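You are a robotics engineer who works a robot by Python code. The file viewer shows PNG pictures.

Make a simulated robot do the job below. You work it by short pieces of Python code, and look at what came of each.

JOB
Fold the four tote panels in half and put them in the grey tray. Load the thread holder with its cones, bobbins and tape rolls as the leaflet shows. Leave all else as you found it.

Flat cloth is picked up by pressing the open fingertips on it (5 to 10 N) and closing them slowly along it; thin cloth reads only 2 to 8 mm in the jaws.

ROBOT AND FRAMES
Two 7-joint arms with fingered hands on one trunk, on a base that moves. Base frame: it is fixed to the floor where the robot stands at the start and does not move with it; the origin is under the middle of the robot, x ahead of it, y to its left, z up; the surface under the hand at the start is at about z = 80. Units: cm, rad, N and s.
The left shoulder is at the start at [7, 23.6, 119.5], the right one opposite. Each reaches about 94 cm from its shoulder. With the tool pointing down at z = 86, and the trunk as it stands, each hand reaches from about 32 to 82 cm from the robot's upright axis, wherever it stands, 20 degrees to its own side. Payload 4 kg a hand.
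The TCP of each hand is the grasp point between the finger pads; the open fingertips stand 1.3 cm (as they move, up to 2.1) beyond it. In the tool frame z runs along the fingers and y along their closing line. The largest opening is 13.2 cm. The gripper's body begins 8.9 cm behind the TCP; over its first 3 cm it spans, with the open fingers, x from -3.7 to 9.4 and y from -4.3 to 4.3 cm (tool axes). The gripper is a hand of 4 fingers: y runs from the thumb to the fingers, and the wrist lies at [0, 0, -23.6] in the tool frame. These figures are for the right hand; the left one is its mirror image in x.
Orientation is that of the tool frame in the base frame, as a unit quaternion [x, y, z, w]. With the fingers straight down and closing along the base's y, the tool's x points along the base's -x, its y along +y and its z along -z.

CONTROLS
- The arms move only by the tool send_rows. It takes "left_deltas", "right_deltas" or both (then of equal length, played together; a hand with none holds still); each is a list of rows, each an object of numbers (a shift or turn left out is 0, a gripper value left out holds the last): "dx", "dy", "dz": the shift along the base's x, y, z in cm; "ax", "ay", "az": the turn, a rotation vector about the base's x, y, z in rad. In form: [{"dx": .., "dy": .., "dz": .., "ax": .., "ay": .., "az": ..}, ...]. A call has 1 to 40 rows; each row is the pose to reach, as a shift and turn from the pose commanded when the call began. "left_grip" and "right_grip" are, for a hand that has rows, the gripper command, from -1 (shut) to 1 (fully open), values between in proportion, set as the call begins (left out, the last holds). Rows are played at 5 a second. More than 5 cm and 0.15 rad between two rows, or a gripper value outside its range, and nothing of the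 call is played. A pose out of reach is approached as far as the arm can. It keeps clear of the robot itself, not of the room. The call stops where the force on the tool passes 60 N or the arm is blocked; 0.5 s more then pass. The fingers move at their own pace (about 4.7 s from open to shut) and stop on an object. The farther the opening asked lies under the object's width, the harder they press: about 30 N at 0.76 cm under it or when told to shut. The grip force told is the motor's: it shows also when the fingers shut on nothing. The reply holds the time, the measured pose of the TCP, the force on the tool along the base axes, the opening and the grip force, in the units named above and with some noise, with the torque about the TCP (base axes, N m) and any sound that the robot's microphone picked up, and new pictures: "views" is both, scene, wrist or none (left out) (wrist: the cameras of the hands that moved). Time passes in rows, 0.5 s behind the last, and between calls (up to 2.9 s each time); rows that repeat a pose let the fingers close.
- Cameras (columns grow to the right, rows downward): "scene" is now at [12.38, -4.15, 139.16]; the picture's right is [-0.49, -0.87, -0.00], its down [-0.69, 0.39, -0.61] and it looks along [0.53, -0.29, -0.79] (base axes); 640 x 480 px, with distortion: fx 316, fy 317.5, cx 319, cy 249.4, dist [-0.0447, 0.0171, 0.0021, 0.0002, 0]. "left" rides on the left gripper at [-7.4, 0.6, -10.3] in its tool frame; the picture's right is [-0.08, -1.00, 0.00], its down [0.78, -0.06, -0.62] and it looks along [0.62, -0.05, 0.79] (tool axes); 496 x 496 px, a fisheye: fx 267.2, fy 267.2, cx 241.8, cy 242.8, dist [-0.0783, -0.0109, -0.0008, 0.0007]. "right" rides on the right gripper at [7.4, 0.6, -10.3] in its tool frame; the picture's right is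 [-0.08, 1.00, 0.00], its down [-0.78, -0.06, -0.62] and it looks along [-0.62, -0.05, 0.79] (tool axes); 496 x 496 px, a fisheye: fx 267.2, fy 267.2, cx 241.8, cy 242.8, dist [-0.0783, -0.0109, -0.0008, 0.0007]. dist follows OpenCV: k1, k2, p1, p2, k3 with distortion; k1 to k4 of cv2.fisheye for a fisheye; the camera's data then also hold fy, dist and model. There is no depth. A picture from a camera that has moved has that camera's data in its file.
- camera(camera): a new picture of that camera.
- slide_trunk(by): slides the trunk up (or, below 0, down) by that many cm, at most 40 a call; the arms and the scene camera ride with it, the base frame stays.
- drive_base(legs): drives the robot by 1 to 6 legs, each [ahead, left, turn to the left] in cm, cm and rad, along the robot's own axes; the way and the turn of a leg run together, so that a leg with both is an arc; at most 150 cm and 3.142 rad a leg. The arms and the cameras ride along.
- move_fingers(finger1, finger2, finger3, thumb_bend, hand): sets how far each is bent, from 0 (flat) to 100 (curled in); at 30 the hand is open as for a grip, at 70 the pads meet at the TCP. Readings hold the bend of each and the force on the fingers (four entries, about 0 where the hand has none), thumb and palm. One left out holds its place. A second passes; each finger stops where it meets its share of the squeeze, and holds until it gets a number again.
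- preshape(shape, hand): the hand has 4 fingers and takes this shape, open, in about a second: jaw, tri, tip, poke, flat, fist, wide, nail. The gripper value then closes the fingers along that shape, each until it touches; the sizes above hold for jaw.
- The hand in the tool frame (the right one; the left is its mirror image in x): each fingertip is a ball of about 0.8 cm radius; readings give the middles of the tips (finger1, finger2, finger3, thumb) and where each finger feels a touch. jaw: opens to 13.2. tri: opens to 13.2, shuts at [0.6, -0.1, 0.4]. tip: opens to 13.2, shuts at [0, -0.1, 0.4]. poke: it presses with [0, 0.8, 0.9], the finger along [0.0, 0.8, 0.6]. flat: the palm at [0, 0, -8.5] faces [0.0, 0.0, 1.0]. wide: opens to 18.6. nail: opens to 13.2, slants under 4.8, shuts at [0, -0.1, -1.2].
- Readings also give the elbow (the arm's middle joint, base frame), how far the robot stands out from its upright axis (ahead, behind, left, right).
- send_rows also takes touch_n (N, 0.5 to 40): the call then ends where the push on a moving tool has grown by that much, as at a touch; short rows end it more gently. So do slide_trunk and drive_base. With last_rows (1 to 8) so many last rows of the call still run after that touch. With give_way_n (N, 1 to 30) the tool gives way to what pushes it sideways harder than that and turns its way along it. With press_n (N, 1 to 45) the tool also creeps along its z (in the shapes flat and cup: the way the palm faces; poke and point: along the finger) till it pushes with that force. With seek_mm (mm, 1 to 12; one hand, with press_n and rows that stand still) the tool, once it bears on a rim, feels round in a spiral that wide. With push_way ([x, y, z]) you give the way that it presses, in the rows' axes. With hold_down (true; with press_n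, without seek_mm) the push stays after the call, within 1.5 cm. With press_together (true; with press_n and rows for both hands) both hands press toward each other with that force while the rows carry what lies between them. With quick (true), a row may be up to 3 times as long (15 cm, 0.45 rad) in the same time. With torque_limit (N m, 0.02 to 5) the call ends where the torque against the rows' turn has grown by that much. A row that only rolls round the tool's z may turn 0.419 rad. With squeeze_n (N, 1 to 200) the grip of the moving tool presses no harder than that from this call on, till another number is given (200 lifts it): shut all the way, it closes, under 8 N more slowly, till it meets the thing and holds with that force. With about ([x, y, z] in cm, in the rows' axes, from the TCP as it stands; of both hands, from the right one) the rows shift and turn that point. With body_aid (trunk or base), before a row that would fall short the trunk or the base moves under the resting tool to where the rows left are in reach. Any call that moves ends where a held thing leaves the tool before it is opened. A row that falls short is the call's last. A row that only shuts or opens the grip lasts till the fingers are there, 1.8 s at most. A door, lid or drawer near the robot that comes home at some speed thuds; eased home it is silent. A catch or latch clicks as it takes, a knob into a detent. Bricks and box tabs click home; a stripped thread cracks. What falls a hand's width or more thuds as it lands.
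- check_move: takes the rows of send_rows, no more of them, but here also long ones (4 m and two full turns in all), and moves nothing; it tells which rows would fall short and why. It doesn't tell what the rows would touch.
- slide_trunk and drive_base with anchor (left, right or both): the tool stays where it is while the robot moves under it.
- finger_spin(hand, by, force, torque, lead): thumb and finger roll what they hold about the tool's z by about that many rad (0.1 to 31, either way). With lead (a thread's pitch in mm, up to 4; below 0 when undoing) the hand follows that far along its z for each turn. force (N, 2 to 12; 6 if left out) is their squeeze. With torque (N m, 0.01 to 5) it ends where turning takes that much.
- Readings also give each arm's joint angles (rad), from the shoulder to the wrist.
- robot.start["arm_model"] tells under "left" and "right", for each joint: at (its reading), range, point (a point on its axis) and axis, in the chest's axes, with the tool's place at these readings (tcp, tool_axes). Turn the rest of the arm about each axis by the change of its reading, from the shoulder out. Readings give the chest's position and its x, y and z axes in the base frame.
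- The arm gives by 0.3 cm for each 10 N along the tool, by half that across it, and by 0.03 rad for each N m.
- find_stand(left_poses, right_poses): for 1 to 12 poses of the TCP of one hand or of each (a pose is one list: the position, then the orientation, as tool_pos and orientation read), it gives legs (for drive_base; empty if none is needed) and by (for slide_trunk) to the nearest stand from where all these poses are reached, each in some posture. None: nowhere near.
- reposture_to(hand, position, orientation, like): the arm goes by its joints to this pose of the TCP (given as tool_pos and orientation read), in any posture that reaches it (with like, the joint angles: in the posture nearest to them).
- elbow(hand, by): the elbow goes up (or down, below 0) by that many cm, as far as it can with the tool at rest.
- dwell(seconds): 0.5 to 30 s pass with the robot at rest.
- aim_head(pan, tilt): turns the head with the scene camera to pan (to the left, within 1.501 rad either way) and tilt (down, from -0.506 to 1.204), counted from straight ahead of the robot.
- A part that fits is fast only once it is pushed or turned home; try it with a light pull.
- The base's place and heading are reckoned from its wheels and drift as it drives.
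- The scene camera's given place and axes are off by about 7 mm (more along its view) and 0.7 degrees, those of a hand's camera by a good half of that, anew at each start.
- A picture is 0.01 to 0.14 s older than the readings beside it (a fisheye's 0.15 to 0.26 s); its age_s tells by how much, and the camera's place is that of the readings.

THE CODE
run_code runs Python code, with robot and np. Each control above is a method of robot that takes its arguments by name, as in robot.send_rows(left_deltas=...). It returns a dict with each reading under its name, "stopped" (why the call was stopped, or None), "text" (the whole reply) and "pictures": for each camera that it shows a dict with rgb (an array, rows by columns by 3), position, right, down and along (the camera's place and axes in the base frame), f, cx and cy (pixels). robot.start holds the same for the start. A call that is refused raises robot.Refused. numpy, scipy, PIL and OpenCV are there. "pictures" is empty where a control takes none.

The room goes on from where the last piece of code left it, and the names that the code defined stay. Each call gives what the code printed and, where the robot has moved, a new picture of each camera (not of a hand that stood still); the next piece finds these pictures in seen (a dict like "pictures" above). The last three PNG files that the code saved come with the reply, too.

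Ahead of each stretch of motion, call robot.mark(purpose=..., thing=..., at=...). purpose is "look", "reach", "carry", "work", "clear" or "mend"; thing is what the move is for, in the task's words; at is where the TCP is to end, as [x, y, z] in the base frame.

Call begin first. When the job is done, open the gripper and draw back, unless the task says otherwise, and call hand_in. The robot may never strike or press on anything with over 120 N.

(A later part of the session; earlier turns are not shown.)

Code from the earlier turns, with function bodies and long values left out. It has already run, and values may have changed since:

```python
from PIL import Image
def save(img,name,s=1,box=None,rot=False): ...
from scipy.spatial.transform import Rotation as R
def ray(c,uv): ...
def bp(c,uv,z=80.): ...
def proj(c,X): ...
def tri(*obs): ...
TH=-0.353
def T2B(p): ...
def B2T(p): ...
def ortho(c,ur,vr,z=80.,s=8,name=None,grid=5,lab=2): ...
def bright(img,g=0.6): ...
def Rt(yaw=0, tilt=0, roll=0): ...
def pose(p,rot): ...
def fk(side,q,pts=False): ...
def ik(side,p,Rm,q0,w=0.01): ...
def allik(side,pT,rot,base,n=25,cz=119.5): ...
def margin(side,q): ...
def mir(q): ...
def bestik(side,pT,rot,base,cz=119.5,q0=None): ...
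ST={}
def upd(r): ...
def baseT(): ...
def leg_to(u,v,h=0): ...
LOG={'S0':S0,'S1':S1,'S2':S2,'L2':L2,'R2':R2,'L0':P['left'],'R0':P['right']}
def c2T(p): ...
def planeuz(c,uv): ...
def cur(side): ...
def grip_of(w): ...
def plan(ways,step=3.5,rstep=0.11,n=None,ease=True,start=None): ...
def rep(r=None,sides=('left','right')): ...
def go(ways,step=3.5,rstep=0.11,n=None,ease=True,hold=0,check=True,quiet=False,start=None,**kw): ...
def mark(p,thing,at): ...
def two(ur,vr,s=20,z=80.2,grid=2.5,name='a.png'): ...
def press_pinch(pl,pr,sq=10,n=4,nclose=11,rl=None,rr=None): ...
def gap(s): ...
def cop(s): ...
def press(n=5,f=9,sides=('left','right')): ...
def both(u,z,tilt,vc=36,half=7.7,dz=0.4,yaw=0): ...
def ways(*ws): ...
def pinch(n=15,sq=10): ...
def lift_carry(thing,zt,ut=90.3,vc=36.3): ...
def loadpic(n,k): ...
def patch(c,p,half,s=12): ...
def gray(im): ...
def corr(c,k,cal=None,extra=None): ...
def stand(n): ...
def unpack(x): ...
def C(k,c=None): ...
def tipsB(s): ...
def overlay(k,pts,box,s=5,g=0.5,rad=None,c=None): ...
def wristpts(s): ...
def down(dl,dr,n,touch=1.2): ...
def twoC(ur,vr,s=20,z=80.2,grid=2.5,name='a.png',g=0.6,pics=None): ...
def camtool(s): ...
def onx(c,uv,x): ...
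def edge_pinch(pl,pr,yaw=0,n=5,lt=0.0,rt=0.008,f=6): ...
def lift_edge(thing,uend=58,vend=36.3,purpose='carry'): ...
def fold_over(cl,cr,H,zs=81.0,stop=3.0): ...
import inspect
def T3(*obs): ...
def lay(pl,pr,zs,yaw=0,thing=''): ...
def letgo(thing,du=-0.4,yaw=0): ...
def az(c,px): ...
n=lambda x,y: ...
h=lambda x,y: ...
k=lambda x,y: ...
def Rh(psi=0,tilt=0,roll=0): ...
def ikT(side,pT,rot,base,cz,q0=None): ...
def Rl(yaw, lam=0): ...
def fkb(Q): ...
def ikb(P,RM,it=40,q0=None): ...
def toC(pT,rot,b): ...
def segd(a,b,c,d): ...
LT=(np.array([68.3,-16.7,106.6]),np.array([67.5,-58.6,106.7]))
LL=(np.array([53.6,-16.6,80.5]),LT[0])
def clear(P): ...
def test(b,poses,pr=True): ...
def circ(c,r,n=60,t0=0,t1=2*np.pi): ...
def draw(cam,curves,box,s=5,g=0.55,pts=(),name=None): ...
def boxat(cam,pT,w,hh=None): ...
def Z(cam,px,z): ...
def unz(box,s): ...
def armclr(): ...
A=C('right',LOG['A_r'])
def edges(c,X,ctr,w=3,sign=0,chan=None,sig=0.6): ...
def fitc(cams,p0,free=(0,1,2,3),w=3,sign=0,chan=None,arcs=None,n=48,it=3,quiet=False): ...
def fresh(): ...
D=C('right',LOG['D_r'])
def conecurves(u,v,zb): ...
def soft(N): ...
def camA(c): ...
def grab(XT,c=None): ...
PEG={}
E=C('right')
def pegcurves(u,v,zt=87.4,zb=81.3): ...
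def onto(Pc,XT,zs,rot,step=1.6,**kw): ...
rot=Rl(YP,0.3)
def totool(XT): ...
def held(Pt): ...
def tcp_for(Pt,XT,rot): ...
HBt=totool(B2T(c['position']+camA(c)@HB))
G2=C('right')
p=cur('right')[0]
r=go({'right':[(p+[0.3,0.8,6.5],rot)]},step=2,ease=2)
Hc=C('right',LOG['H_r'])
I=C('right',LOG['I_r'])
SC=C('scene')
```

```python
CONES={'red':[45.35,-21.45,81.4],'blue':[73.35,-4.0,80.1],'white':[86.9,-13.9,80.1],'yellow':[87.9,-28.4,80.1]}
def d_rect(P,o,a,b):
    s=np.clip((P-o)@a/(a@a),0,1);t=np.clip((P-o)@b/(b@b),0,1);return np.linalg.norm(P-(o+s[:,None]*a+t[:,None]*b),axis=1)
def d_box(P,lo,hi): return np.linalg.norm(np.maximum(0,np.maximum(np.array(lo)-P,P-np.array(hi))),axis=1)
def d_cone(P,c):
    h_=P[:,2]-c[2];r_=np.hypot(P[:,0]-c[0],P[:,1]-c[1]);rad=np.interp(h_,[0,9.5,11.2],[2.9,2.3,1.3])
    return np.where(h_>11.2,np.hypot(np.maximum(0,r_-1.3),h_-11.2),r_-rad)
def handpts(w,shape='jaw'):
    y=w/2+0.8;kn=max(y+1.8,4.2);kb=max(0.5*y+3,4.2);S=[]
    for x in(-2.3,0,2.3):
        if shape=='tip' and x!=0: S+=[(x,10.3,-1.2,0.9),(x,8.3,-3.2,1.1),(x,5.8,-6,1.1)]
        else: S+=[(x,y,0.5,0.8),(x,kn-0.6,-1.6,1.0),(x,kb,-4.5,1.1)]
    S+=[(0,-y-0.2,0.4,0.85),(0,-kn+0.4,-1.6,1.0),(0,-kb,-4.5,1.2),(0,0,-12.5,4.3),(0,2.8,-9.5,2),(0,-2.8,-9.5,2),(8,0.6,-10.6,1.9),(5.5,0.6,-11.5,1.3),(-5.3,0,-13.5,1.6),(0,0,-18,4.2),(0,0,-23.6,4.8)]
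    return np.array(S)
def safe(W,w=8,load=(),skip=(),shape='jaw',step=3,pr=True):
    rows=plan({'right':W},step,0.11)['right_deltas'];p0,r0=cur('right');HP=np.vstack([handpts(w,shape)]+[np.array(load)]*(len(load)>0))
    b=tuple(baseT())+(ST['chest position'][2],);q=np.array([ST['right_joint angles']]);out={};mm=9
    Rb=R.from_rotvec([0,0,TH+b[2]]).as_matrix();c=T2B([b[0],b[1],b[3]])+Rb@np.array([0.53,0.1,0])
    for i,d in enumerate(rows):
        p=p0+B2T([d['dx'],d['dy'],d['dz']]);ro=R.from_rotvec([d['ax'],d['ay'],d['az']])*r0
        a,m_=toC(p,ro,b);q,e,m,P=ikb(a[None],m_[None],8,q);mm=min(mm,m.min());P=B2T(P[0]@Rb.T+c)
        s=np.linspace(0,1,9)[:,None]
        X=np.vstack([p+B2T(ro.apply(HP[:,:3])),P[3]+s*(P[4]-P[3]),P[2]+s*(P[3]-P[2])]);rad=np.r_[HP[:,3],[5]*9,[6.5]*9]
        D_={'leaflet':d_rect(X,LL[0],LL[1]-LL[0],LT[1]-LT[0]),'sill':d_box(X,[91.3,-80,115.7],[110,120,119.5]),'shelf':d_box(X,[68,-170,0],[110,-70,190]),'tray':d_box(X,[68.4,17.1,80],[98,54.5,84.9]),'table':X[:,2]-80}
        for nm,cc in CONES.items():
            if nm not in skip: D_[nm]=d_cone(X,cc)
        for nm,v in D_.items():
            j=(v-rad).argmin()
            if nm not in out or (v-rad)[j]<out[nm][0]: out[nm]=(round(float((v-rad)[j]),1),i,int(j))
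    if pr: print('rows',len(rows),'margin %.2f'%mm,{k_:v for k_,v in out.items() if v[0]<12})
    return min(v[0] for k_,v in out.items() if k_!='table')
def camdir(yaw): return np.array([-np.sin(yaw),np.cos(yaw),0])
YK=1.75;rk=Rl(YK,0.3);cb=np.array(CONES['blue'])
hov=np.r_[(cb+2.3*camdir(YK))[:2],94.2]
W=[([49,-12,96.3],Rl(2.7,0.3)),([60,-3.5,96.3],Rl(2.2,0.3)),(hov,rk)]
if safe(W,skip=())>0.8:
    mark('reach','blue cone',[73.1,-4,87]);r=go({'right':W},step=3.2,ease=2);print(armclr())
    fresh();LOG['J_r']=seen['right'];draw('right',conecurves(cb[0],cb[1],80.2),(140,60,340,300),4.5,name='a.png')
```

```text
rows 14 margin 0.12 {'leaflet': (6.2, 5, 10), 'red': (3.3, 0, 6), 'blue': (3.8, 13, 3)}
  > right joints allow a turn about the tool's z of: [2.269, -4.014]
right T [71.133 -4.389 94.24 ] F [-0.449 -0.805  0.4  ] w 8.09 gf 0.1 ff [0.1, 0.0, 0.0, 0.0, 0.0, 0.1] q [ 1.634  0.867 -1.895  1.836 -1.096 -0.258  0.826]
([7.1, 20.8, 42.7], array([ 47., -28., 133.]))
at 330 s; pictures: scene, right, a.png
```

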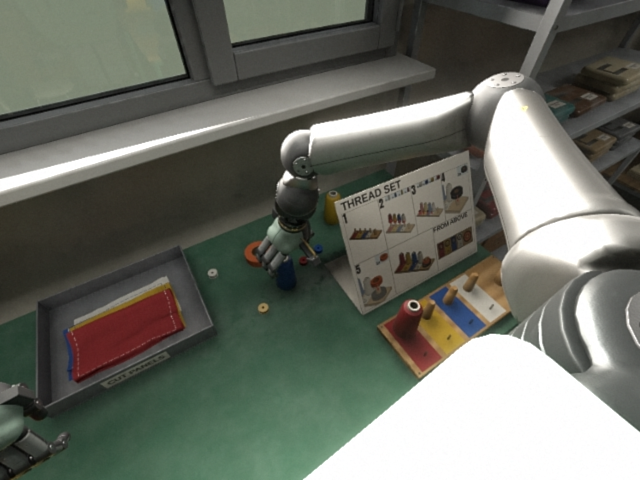

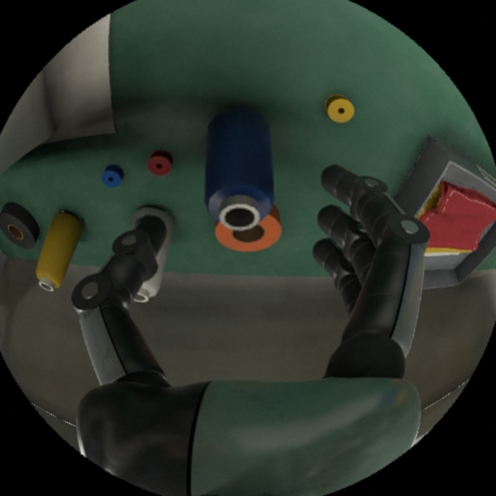

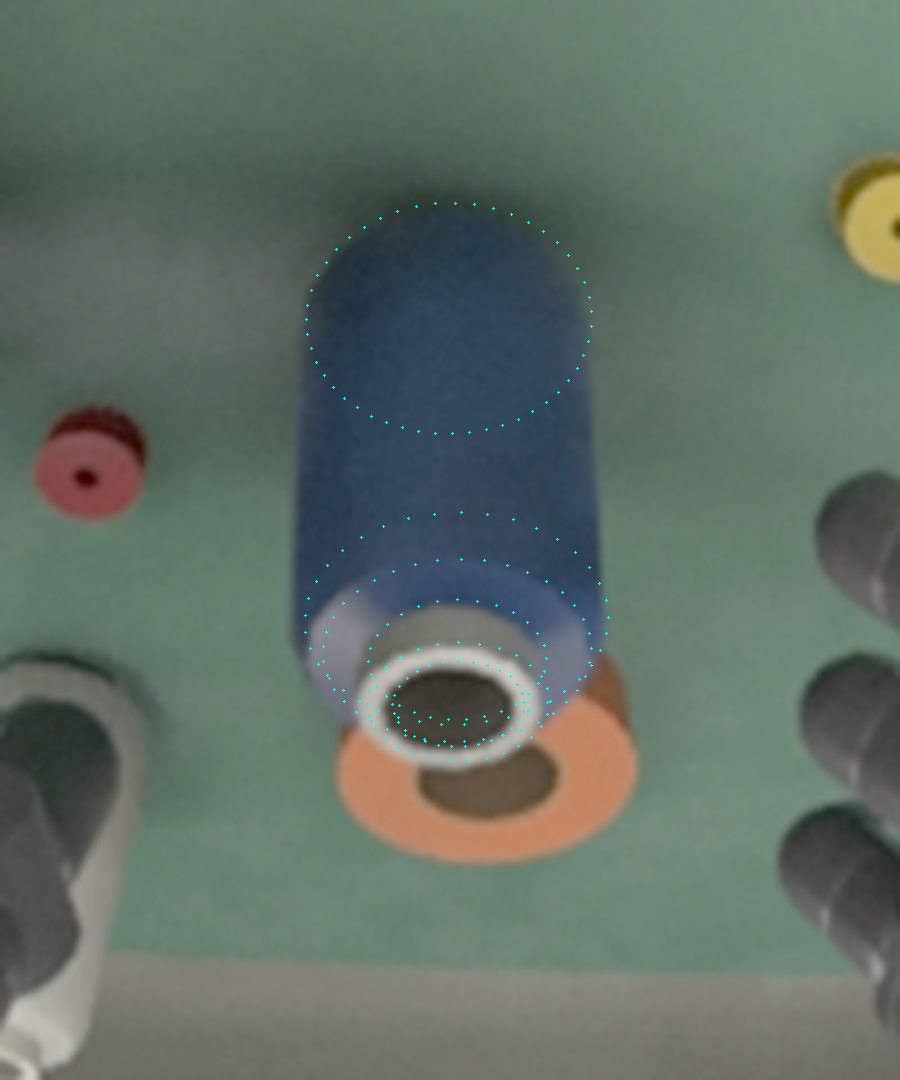

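```python
def shut(f=15,side='right',n=1):
    r=upd(robot.send_rows(**{side+'_deltas':[{}]*n,side+'_grip':-1},squeeze_n=f))
    if ST[side+'_grasp_force']<0.7*f: r=upd(robot.send_rows(**{side+'_deltas':[{}]*3}))
    rep(r,[side]);print(ST[side+'_fingertips'],r.get(side+'_touch'),ST['time_s']);return r
def pick_cone(nm,yaw,lam=0.3):
    c=C('right');cb=np.array(CONES[nm]);p=fitc([c],[cb[0],cb[1],91.2,0.92],free=(0,1,3),sign=1,w=4)
    assert abs(p[3]-0.92)<0.08 and np.linalg.norm(p[:2]-cb[:2])<1
    CONES[nm]=[p[0],p[1],80.1];t=np.r_[(np.r_[p[:2],0]+0.35*camdir(yaw))[:2],87.0];rk=Rl(yaw,lam)
    mark('reach',nm+' cone',t);p0=cur('right')[0]
    W=[(np.r_[0.25*p0[:2]+0.75*t[:2],90.5],rk),(t,rk)];assert safe(W,skip=(nm,))>1
    go({'right':W},step=1.8,ease=2,right_grip=grip_of(6.6));fresh();LOG['pre_'+nm]=seen['right'];print(armclr())
    shut(15);fresh();LOG['got_'+nm]=seen['right']
    a=draw(C('right',LOG['pre_'+nm]),conecurves(p[0],p[1],80.2),(150,90,330,340),3.6);b=draw('right',conecurves(p[0],p[1],80.2),(150,90,330,340),3.6)
    Image.fromarray(np.hstack([a,b])).save('a.png')
pick_cone('blue',YK)
```

```text
fit [73.466 -4.127 91.2    0.909] med res px 0.08
rows 4 margin 0.42 {'leaflet': (7.0, 3, 19), 'table': (5.0, 3, 6), 'white': (10.2, 3, 10)}
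  > right joints allow a turn about the tool's z of: [2.443, -3.84]
right T [73.079 -4.173 86.98 ] F [-0.049 -0.444  0.5  ] w 6.53 gf 0.1 ff [0.0, 0.0, 0.0, 0.1, 0.0, 0.1] q [ 1.499  0.794 -1.95   1.672 -0.92  -0.304  0.719]
([6.9, 21.1, 43.8], array([ 49., -26., 129.]))
  > right joints allow a turn about the tool's z of: [2.443, -3.84]
right T [73.095 -4.188 86.99 ] F [ 0.207 -0.563  1.2  ] w 3.25 gf 11.0 ff [2.5, 2.7, 5.5, 0.1, 11.8, 0.0] q [ 1.499  0.794 -1.95   1.672 -0.92  -0.304  0.719]
[[2.33, 2.03, 0.5], [0.04, 2.73, 0.49], [-2.29, 1.1, 0.72], [0.04, -3.08, 0.36]] [[1.79, 1.62, 0.8], [0.04, 2.07, 0.43], [-1.8, 0.94, 0.44], [-0.1, -2.52, 0.48]] 335.6
at 336 s; pictures: scene, right, a.png
```

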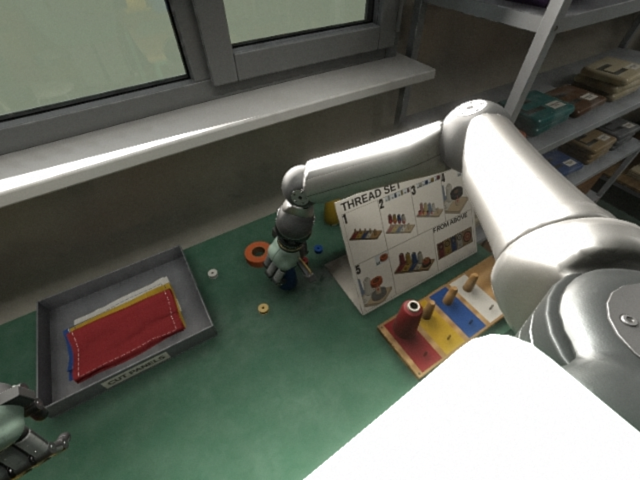

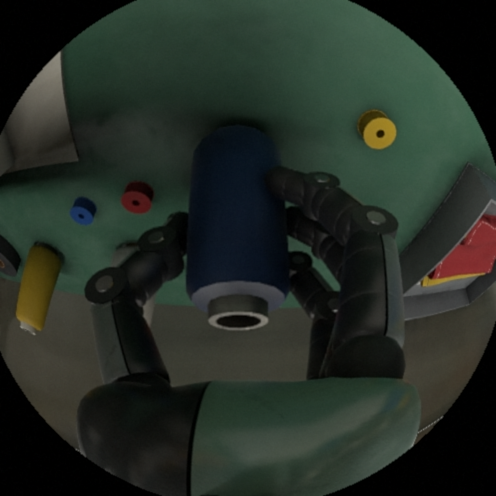

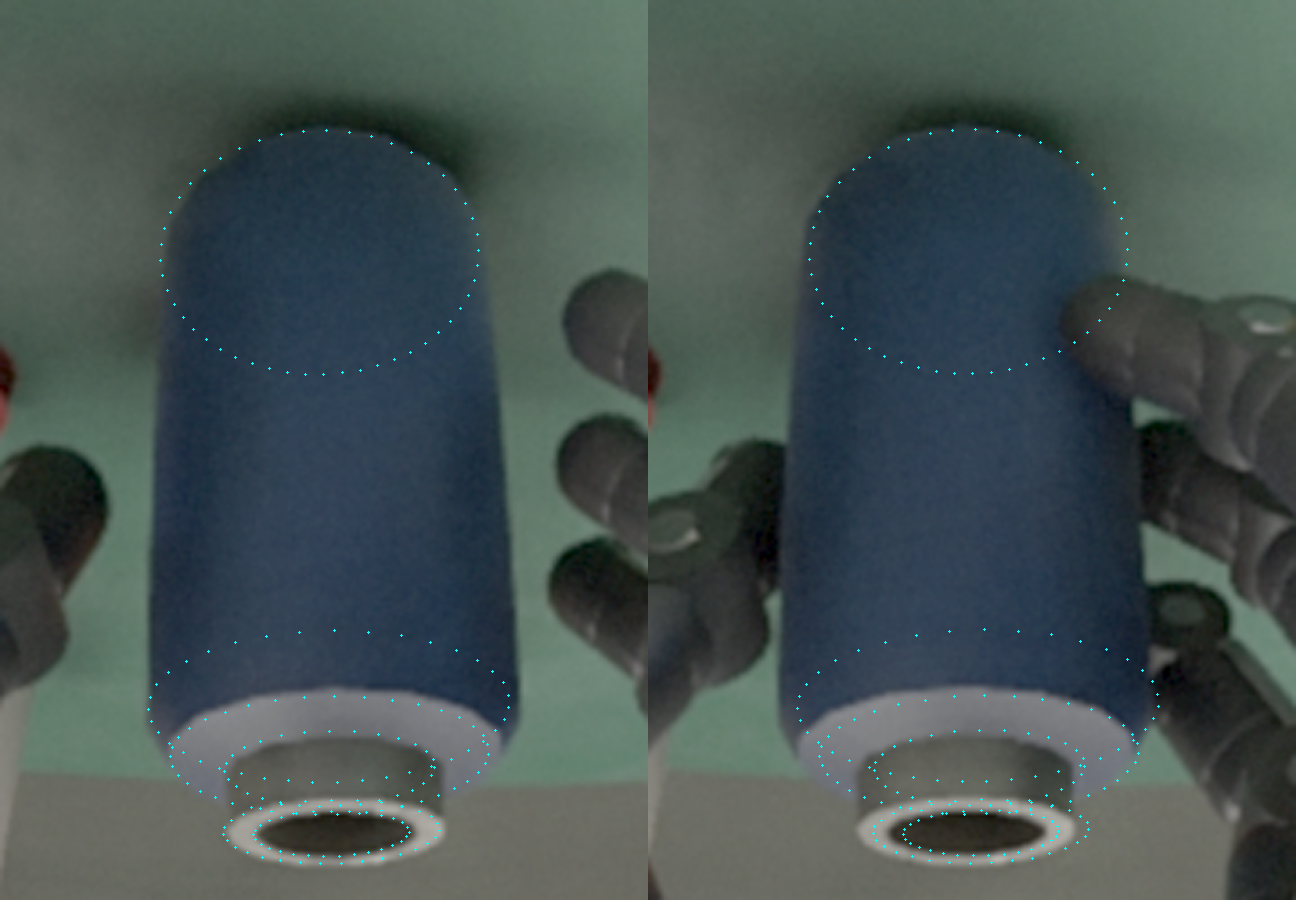

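```python
HBt=totool([73.49,-4.25,80.2])
def coneload():
    b=held(HBt);return [tuple(totool(b+[dx,dy,dz]))+(r_,) for dx,dy,dz,r_ in [(0,0,2.9,2.9),(0,0,6,2.6),(0,0,9,2.3)]+[(2.2*np.cos(a),2.2*np.sin(a),0.7,0.7) for a in np.arange(8)*np.pi/4]]
LOAD=coneload()
PEG['yellow']=np.array([45.65,-28.9,87.3]);PEG['blue']=np.array([45.75,-36.5,87.3]);PEG['white']=np.array([45.85,-44.1,87.3])
YP=2.75;rot=Rl(YP,0.3);tgt=tcp_for(HBt,PEG['blue']-3.8*camdir(YP)+[0,0,1.7],rot);p=cur('right')[0]
W=[(p+[-0.3,0,2.5],rk),([63,-3,94],Rl(2.1,0.3)),([53.5,-12,98],Rl(2.6,0.3)),([52,-22,98.3],Rl(2.75,0.3)),([50.5,-28.5,97.3],rot),(tgt,rot)]
if safe(W,w=4.6,load=LOAD,skip=('blue',))>1.5:
    mark('carry','blue cone',tcp_for(HBt,PEG['blue']+[0,0,-6],rot));r=go({'right':W},step=3,ease=2);print(armclr())
    fresh();LOG['K_r']=seen['right'];hb=held(HBt)
    def pegcurves(u,v,zt=87.3,zb=81.3): return [circ([u,v,zt],0.6,20),circ([u,v,zt-0.5],0.95,24),circ([u,v,zb],1.3,30)]
    draw('right',pegcurves(*PEG['blue'][:2])+[circ(hb+[0,0,0.8],2.85,50),circ(hb+[0,0,11],0.92,30)],(150,30,330,340),3.4,name='a.png')
    draw('right',pegcurves(*PEG['blue'][:2]),(200,45,268,113),15,name='b.png')
```

```text
rows 21 margin 0.20 {'leaflet': (3.8, 12, 30), 'table': (2.1, 0, 30), 'red': (2.6, 15, 25), 'white': (11.1, 0, 30)}
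STOPPED: stopped in row 10 (right hand): the held thing left the tool; the commanded pose is now the measured one
  > right joints allow a turn about the tool's z of: [2.793, -2.967]
  > heard: thud
  > stopped in row 10 (right hand): the held thing left the tool; the commanded pose is now the measured one
right T [55.044 -8.793 97.47 ] F [-0.296 -0.642  0.6  ] w 1.74 gf 0.1 ff [0.0, 0.0, 0.0, 0.0, 0.0, 0.0] q [ 1.731  1.372 -1.929  2.321 -1.094 -0.147  0.082]
([9.8, 34.6, 43.5], array([ 33., -39., 133.]))
at 338 s; pictures: scene, right, a.png, b.png
```

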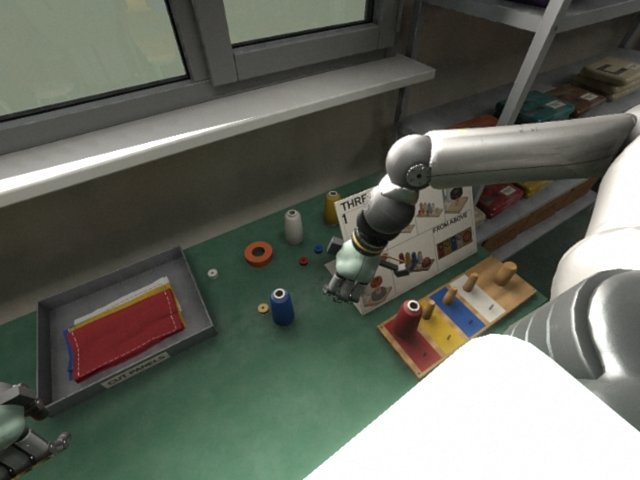

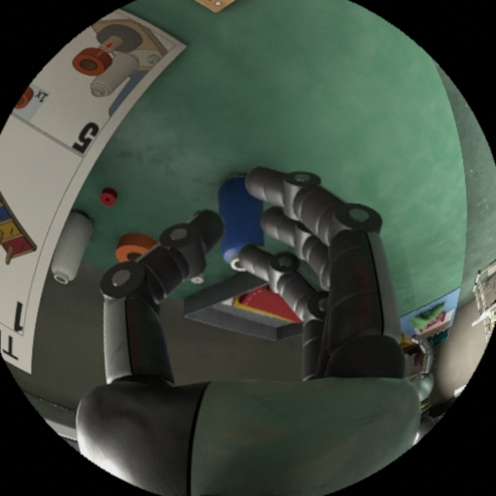

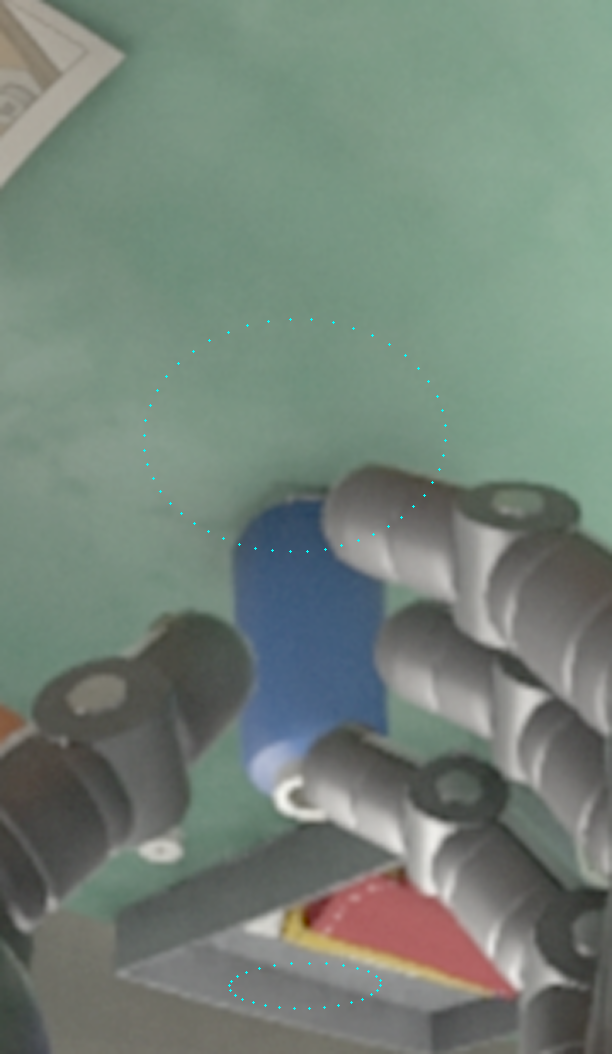

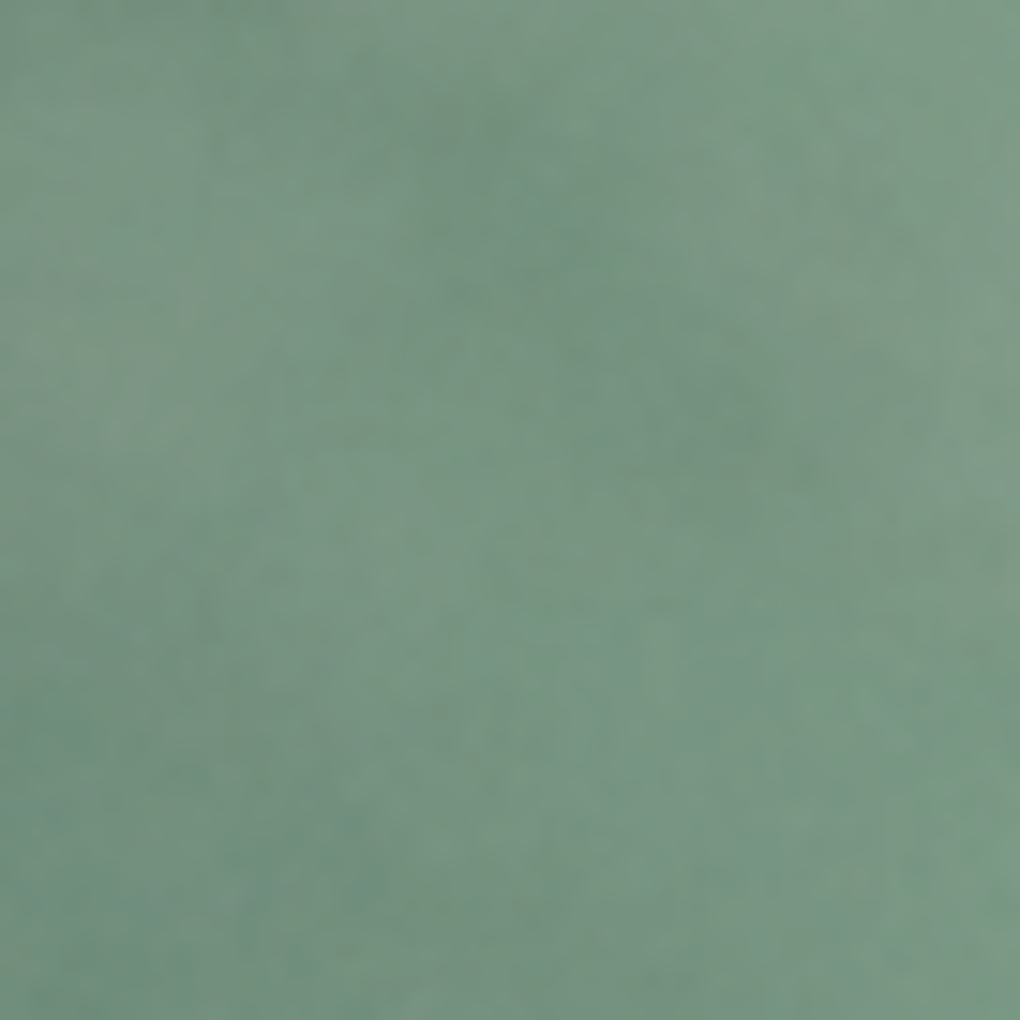

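```python
FT=[(camtool('right'),np.array(ST['right_fingertips']))]
SC=C('scene');draw(SC,[],(200,180,350,340),6,name='a.png')
X=Z(SC,(280,293),91.2);print(X,Z('right',unz((150,30),3.4)(305,797),91.2))
p=fitc([SC],[X[0],X[1],91.2,0.92],free=(0,1),sign=1,w=2)
draw('right',conecurves(p[0],p[1],80.2),(190,150,300,290),7,name='b.png')
print(ST['right_fingertips'],ST['right_bend'])
```

```text
[64.183  0.739 91.2  ] [64.635  1.474 91.2  ]
fit [64.347  1.006 91.2    0.92 ] med res px 0.39
[[2.34, 1.29, 0.52], [0.03, 2.07, 0.48], [-2.35, 0.37, 0.54], [0.01, -1.93, 0.32]] [67.0, 62.0, 72.0, 63.0]
at 338 s; pictures: a.png, b.png
```

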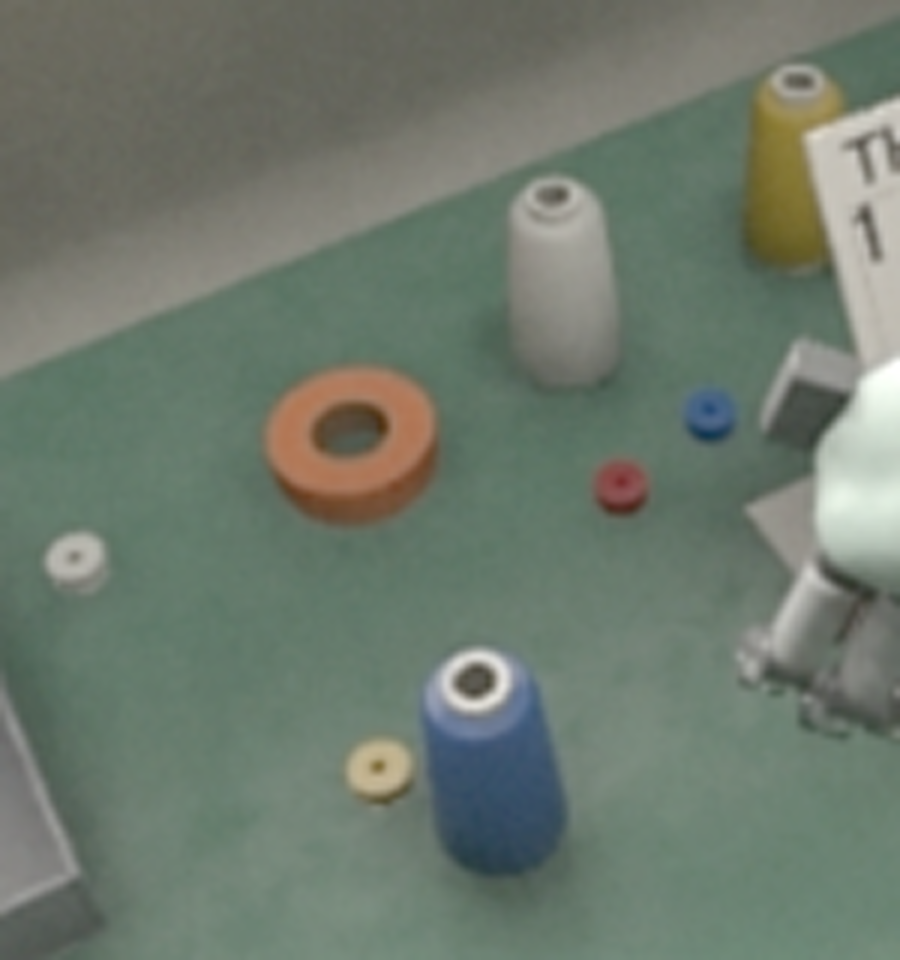

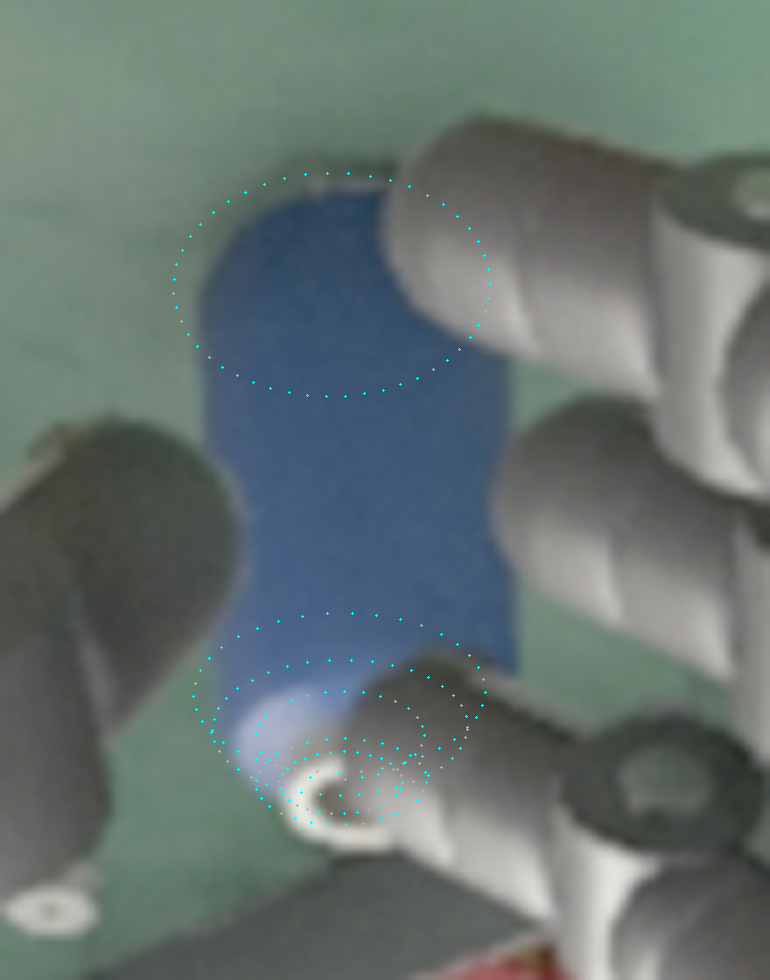

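```python
CONES['blue']=[64.4,1.5,80.1];cb=np.array(CONES['blue']);YK=2.2;rk=Rl(YK,0.3)
hov=np.r_[(cb+2.0*camdir(YK))[:2],94.2]
mark('mend','blue cone',[64.4,1.5,86.5])
r=upd(robot.preshape(shape='tri',hand='right'));print(ST['right_fingertips'],ST['right_width'],ST['right_bend'])
fresh();FT.append((camtool('right'),np.array(ST['right_fingertips'])))
W=[(hov,rk)]
if safe(W,w=13)>1:
    r=go({'right':W},step=2.5,ease=2,right_grip=grip_of(8));print(armclr(),ST['right_fingertips'])
    fresh();FT.append((camtool('right'),np.array(ST['right_fingertips'])));draw('right',conecurves(cb[0],cb[1],80.2),(140,60,340,300),4.5,name='a.png')
```

```text
[[2.25, 6.55, 0.81], [-0.01, 6.71, 0.69], [-2.27, 9.18, -0.32], [0.01, -7.03, 0.62]] 13.08 [34.0, 34.0, 12.0, 33.0]
rows 5 margin 0.23 {'leaflet': (2.4, 0, 10), 'red': (11.6, 0, 15), 'blue': (5.9, 4, 3)}
  > right joints allow a turn about the tool's z of: [2.443, -3.665]
right T [62.805  0.397 94.13 ] F [-0.672 -0.78   0.6  ] w 8.09 gf 0.1 ff [0.0, 0.0, 0.0, 0.0, 0.1, 0.0] q [ 1.63   0.93  -1.916  2.096 -1.038 -0.281  0.536]
([11.8, 28.2, 42.0], array([ 46., -30., 133.])) [[2.3, 4.75, 0.63], [0.03, 4.74, 0.57], [-2.31, 10.13, -1.17], [-0.01, -5.03, 0.39]]
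at 341 s; pictures: scene, right, a.png
```

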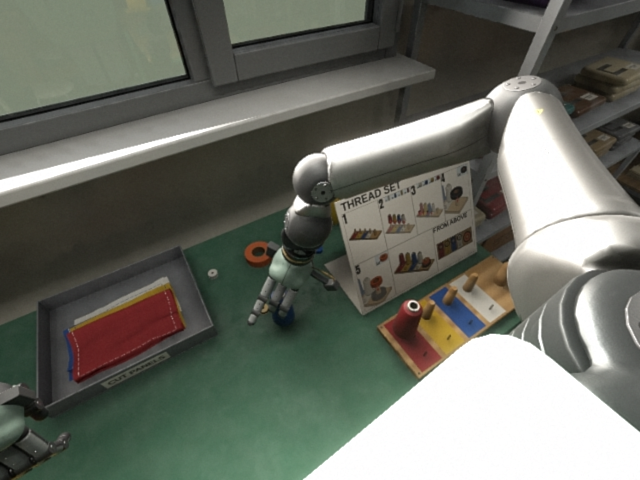

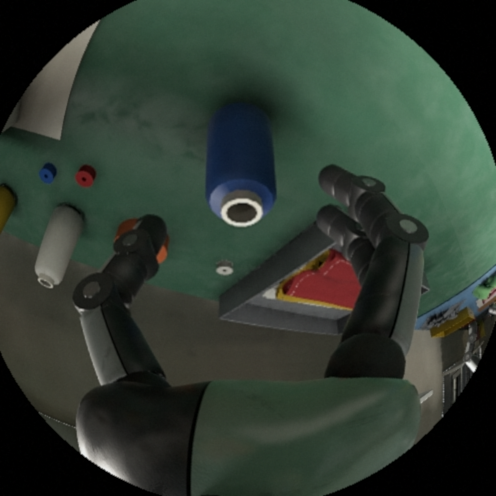

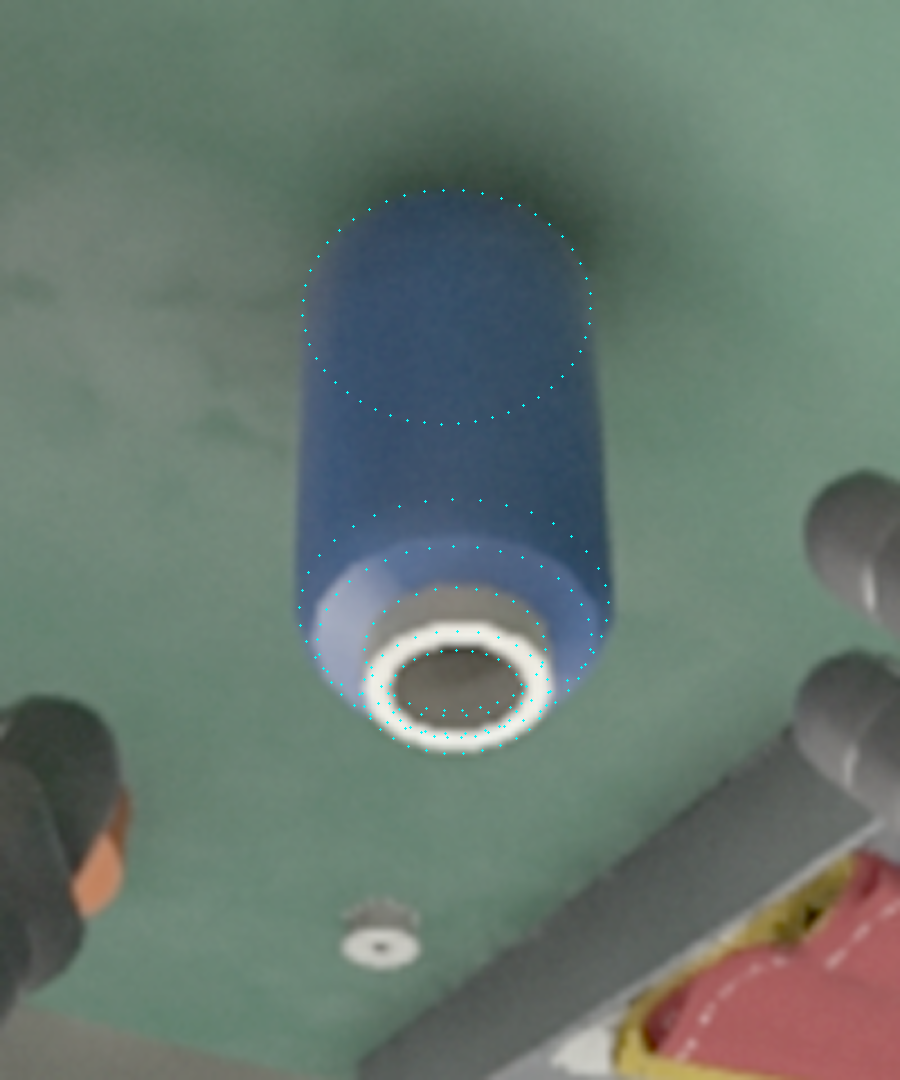

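```python
def shut(f=15,side='right',n=1,extra=2):
    r=upd(robot.send_rows(**{side+'_deltas':[{}]*n,side+'_grip':-1},squeeze_n=f));print(ST[side+'_grasp_force'],ST[side+'_finger forces'],ST[side+'_fingertips'])
    if ST[side+'_grasp_force']<0.9*f: r=upd(robot.send_rows(**{side+'_deltas':[{}]*extra}))
    rep(r,[side]);print(ST[side+'_fingertips'],r.get(side+'_touch'),ST['time_s']);return r
def pick_cone(nm,yaw,lam=0.3,z=86.5,purpose='reach'):
    c=C('right');cb=np.array(CONES[nm]);p=fitc([c],[cb[0],cb[1],91.2,0.92],free=(0,1,3),sign=1,w=4)
    assert abs(p[3]-0.92)<0.08 and np.linalg.norm(p[:2]-cb[:2])<1
    CONES[nm]=[p[0],p[1],80.1];t=np.r_[(np.r_[p[:2],0]-0.25*camdir(yaw))[:2],z];rk=Rl(yaw,lam)
    mark(purpose,nm+' cone',t);p0=cur('right')[0]
    W=[(np.r_[0.25*p0[:2]+0.75*t[:2],90.5],rk),(t,rk)];assert safe(W,skip=(nm,))>1
    go({'right':W},step=1.8,ease=2,right_grip=grip_of(6.4));fresh();LOG['pre_'+nm]=seen['right'];print(armclr())
    FT.append((camtool('right'),np.array(ST['right_fingertips'])))
    shut(20);fresh();LOG['got_'+nm]=seen['right']
    a=draw(C('right',LOG['pre_'+nm]),conecurves(p[0],p[1],80.2),(150,90,330,360),3.6);b=draw('right',conecurves(p[0],p[1],80.2),(150,90,330,360),3.6)
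    Image.fromarray(np.hstack([a,b])).save('a.png')
pick_cone('blue',YK,purpose='mend')
```

```text
fit [64.279  1.458 91.2    0.9  ] med res px 0.10
rows 4 margin 0.47 {'leaflet': (11.4, 0, 11), 'tray': (10.7, 3, 0), 'table': (4.5, 3, 6)}
  > right joints allow a turn about the tool's z of: [2.618, -3.491]
right T [64.468  1.553 86.53 ] F [-0.449 -0.805  0.6  ] w 6.44 gf 0.0 ff [0.0, 0.1, 0.0, 0.0, 0.0, 0.0] q [ 1.461  0.845 -1.946  1.923 -0.878 -0.358  0.419]
([11.5, 27.3, 43.1], array([ 47., -28., 128.]))
14.2 [7.2, 7.0, 0.1, 0.0, 14.3, 0.0] [[2.29, 2.29, 0.46], [0.0, 2.63, 0.51], [-2.28, 9.06, -0.27], [-0.08, -2.86, 0.35]]
  > right joints allow a turn about the tool's z of: [2.618, -3.491]
right T [64.468  1.553 86.54 ] F [-0.672 -0.78   0.6  ] w 3.83 gf 14.1 ff [7.1, 6.7, 0.0, 0.0, 13.9, 0.1] q [ 1.461  0.845 -1.946  1.923 -0.88  -0.358  0.419]
[[2.29, 2.29, 0.46], [0.0, 2.63, 0.51], [-2.26, 8.06, 0.29], [-0.08, -2.86, 0.35]] [[1.99, 1.91, 0.56], [0.2, 2.19, 0.45], None, [0.15, -2.23, 0.26]] 346.3
at 346 s; pictures: scene, right, a.png
```

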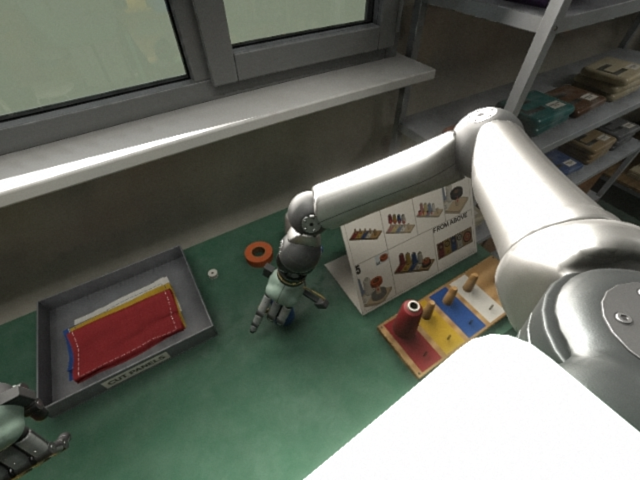

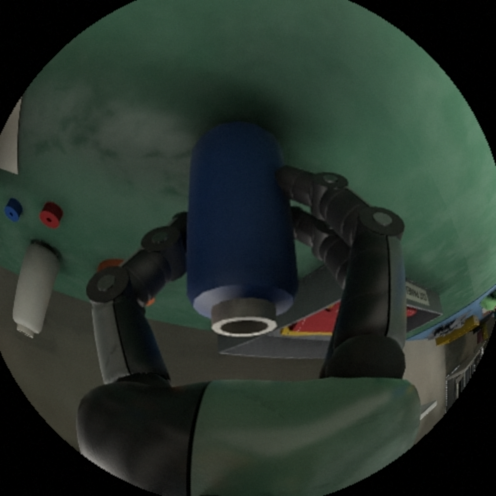

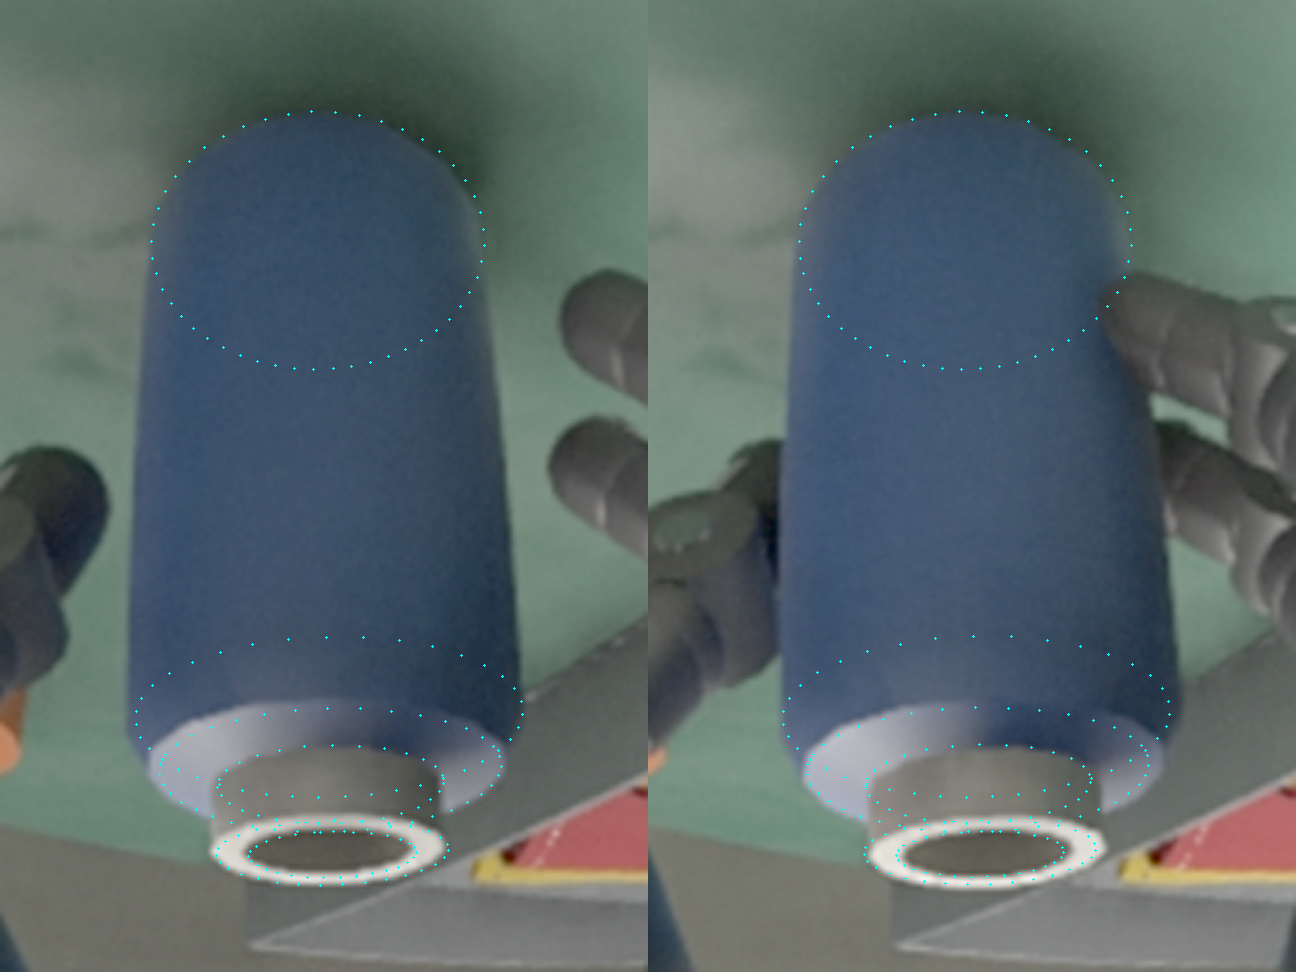

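```python
HBt=totool([64.279,1.458,80.2]);LOAD=coneload();p=cur('right')[0]
YP=2.75;rot=Rl(YP,0.3)
mark('carry','blue cone',tcp_for(HBt,PEG['blue']+[0,0,-6],rot))
r=go({'right':[(p+[-0.3,-0.2,2.5],rk)]},step=1.5);print(ST['right_fingertips'])
fresh();hb=held(HBt);draw('right',conecurves(*hb),(150,90,330,360),3.6,name='a.png')
```

```text
> right joints allow a turn about the tool's z of: [2.618, -3.665]
right T [64.192  1.377 89.08 ] F [-0.647 -0.558 -0.4  ] w 3.8 gf 20.0 ff [8.5, 8.3, 0.0, 0.1, 16.9, 0.0] q [ 1.525  0.867 -1.95   1.977 -0.922 -0.33   0.452]
[[2.29, 2.29, 0.46], [0.0, 2.63, 0.51], [-2.31, 7.72, 0.4], [-0.08, -2.86, 0.35]]
at 347 s; pictures: scene, right, a.png
```

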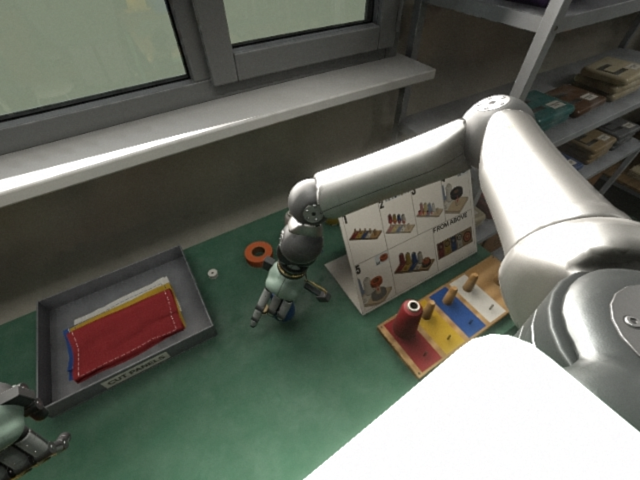

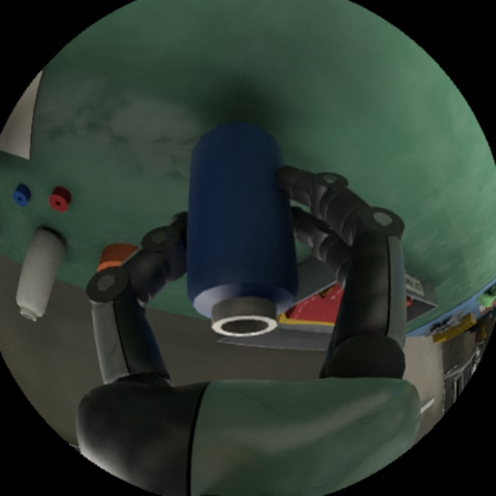

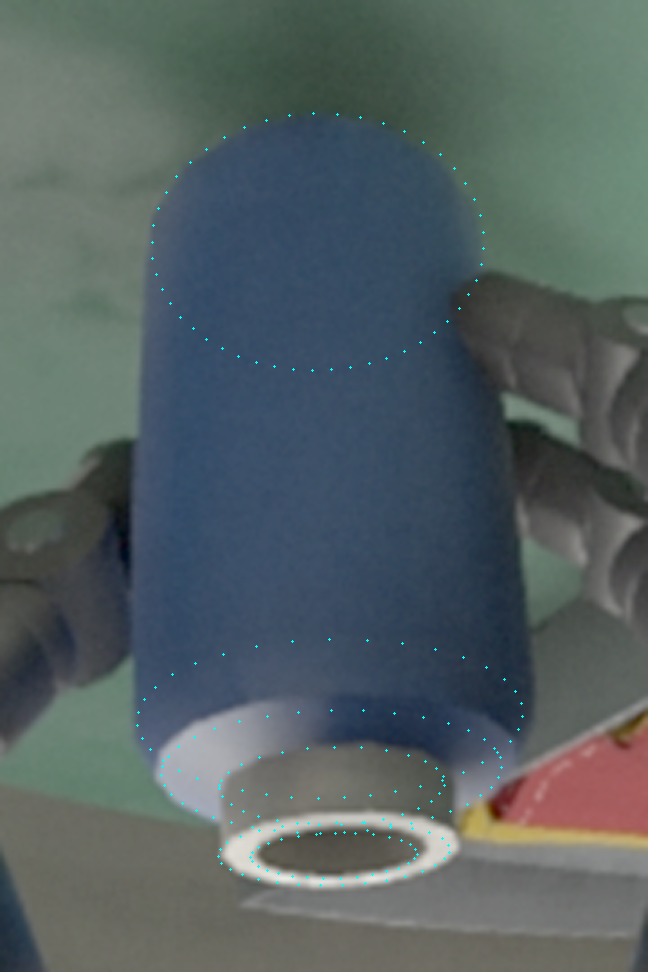

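```python
exec(inspect.getsource(handpts).replace("if shape=='tip' and x!=0:","if (shape=='tip' and x!=0) or (shape=='tri' and x<0):").replace("S+=[(x,10.3,-1.2,0.9),","S+=[(x,10.3,-1.2,0.9),(x,7.7,0.4,0.8),"))
def pegcurves(u,v,zt=87.3,zb=81.3): return [circ([u,v,zt],0.6,20),circ([u,v,zt-0.5],0.95,24),circ([u,v,zb],1.3,30)]
def pegview(nm):
    fresh();LOG['hov_'+nm]=seen['right'];hb=held(HBt)
    draw('right',pegcurves(*PEG[nm][:2])+[circ(hb+[0,0,0.8],2.85,50),circ(hb+[0,0,11],0.92,30)],(150,30,330,360),3.2,name='a.png')
    draw('right',pegcurves(*PEG[nm][:2]),(200,45,268,113),15,name='b.png')
tgt=tcp_for(HBt,PEG['blue']-3.8*camdir(YP)+[0,0,1.7],rot)
W=[([59.5,-3.5,93.5],Rl(2.35,0.3)),([53.5,-13,97.5],Rl(2.65,0.3)),([52,-22,97.8],Rl(2.75,0.3)),([50.5,-28.5,96.8],rot),(tgt,rot)]
if safe(W,w=4.2,load=LOAD,skip=('blue',),shape='tri')>1.5:
    r=go({'right':W},step=2.6,ease=2);print(armclr(),ST['right_fingertips']);pegview('blue')
```

```text
rows 17 margin 0.22 {'leaflet': (3.8, 8, 31), 'table': (3.9, 0, 29), 'red': (2.3, 11, 27)}
  > right joints allow a turn about the tool's z of: [4.014, -1.92]
right T [ 47.327 -32.769  95.22 ] F [-0.4   -0.361 -0.2  ] w 3.8 gf 20.0 ff [8.7, 9.2, 0.0, 0.1, 18.0, 0.1] q [ 1.7    1.885 -1.869  1.922 -1.271  0.169 -1.063]
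([17.3, 41.5, 36.7], array([ 15., -40., 130.])) [[2.29, 2.29, 0.46], [0.0, 2.63, 0.51], [-2.31, 7.72, 0.4], [-0.08, -2.86, 0.35]]
at 352 s; pictures: scene, right, a.png, b.png
```

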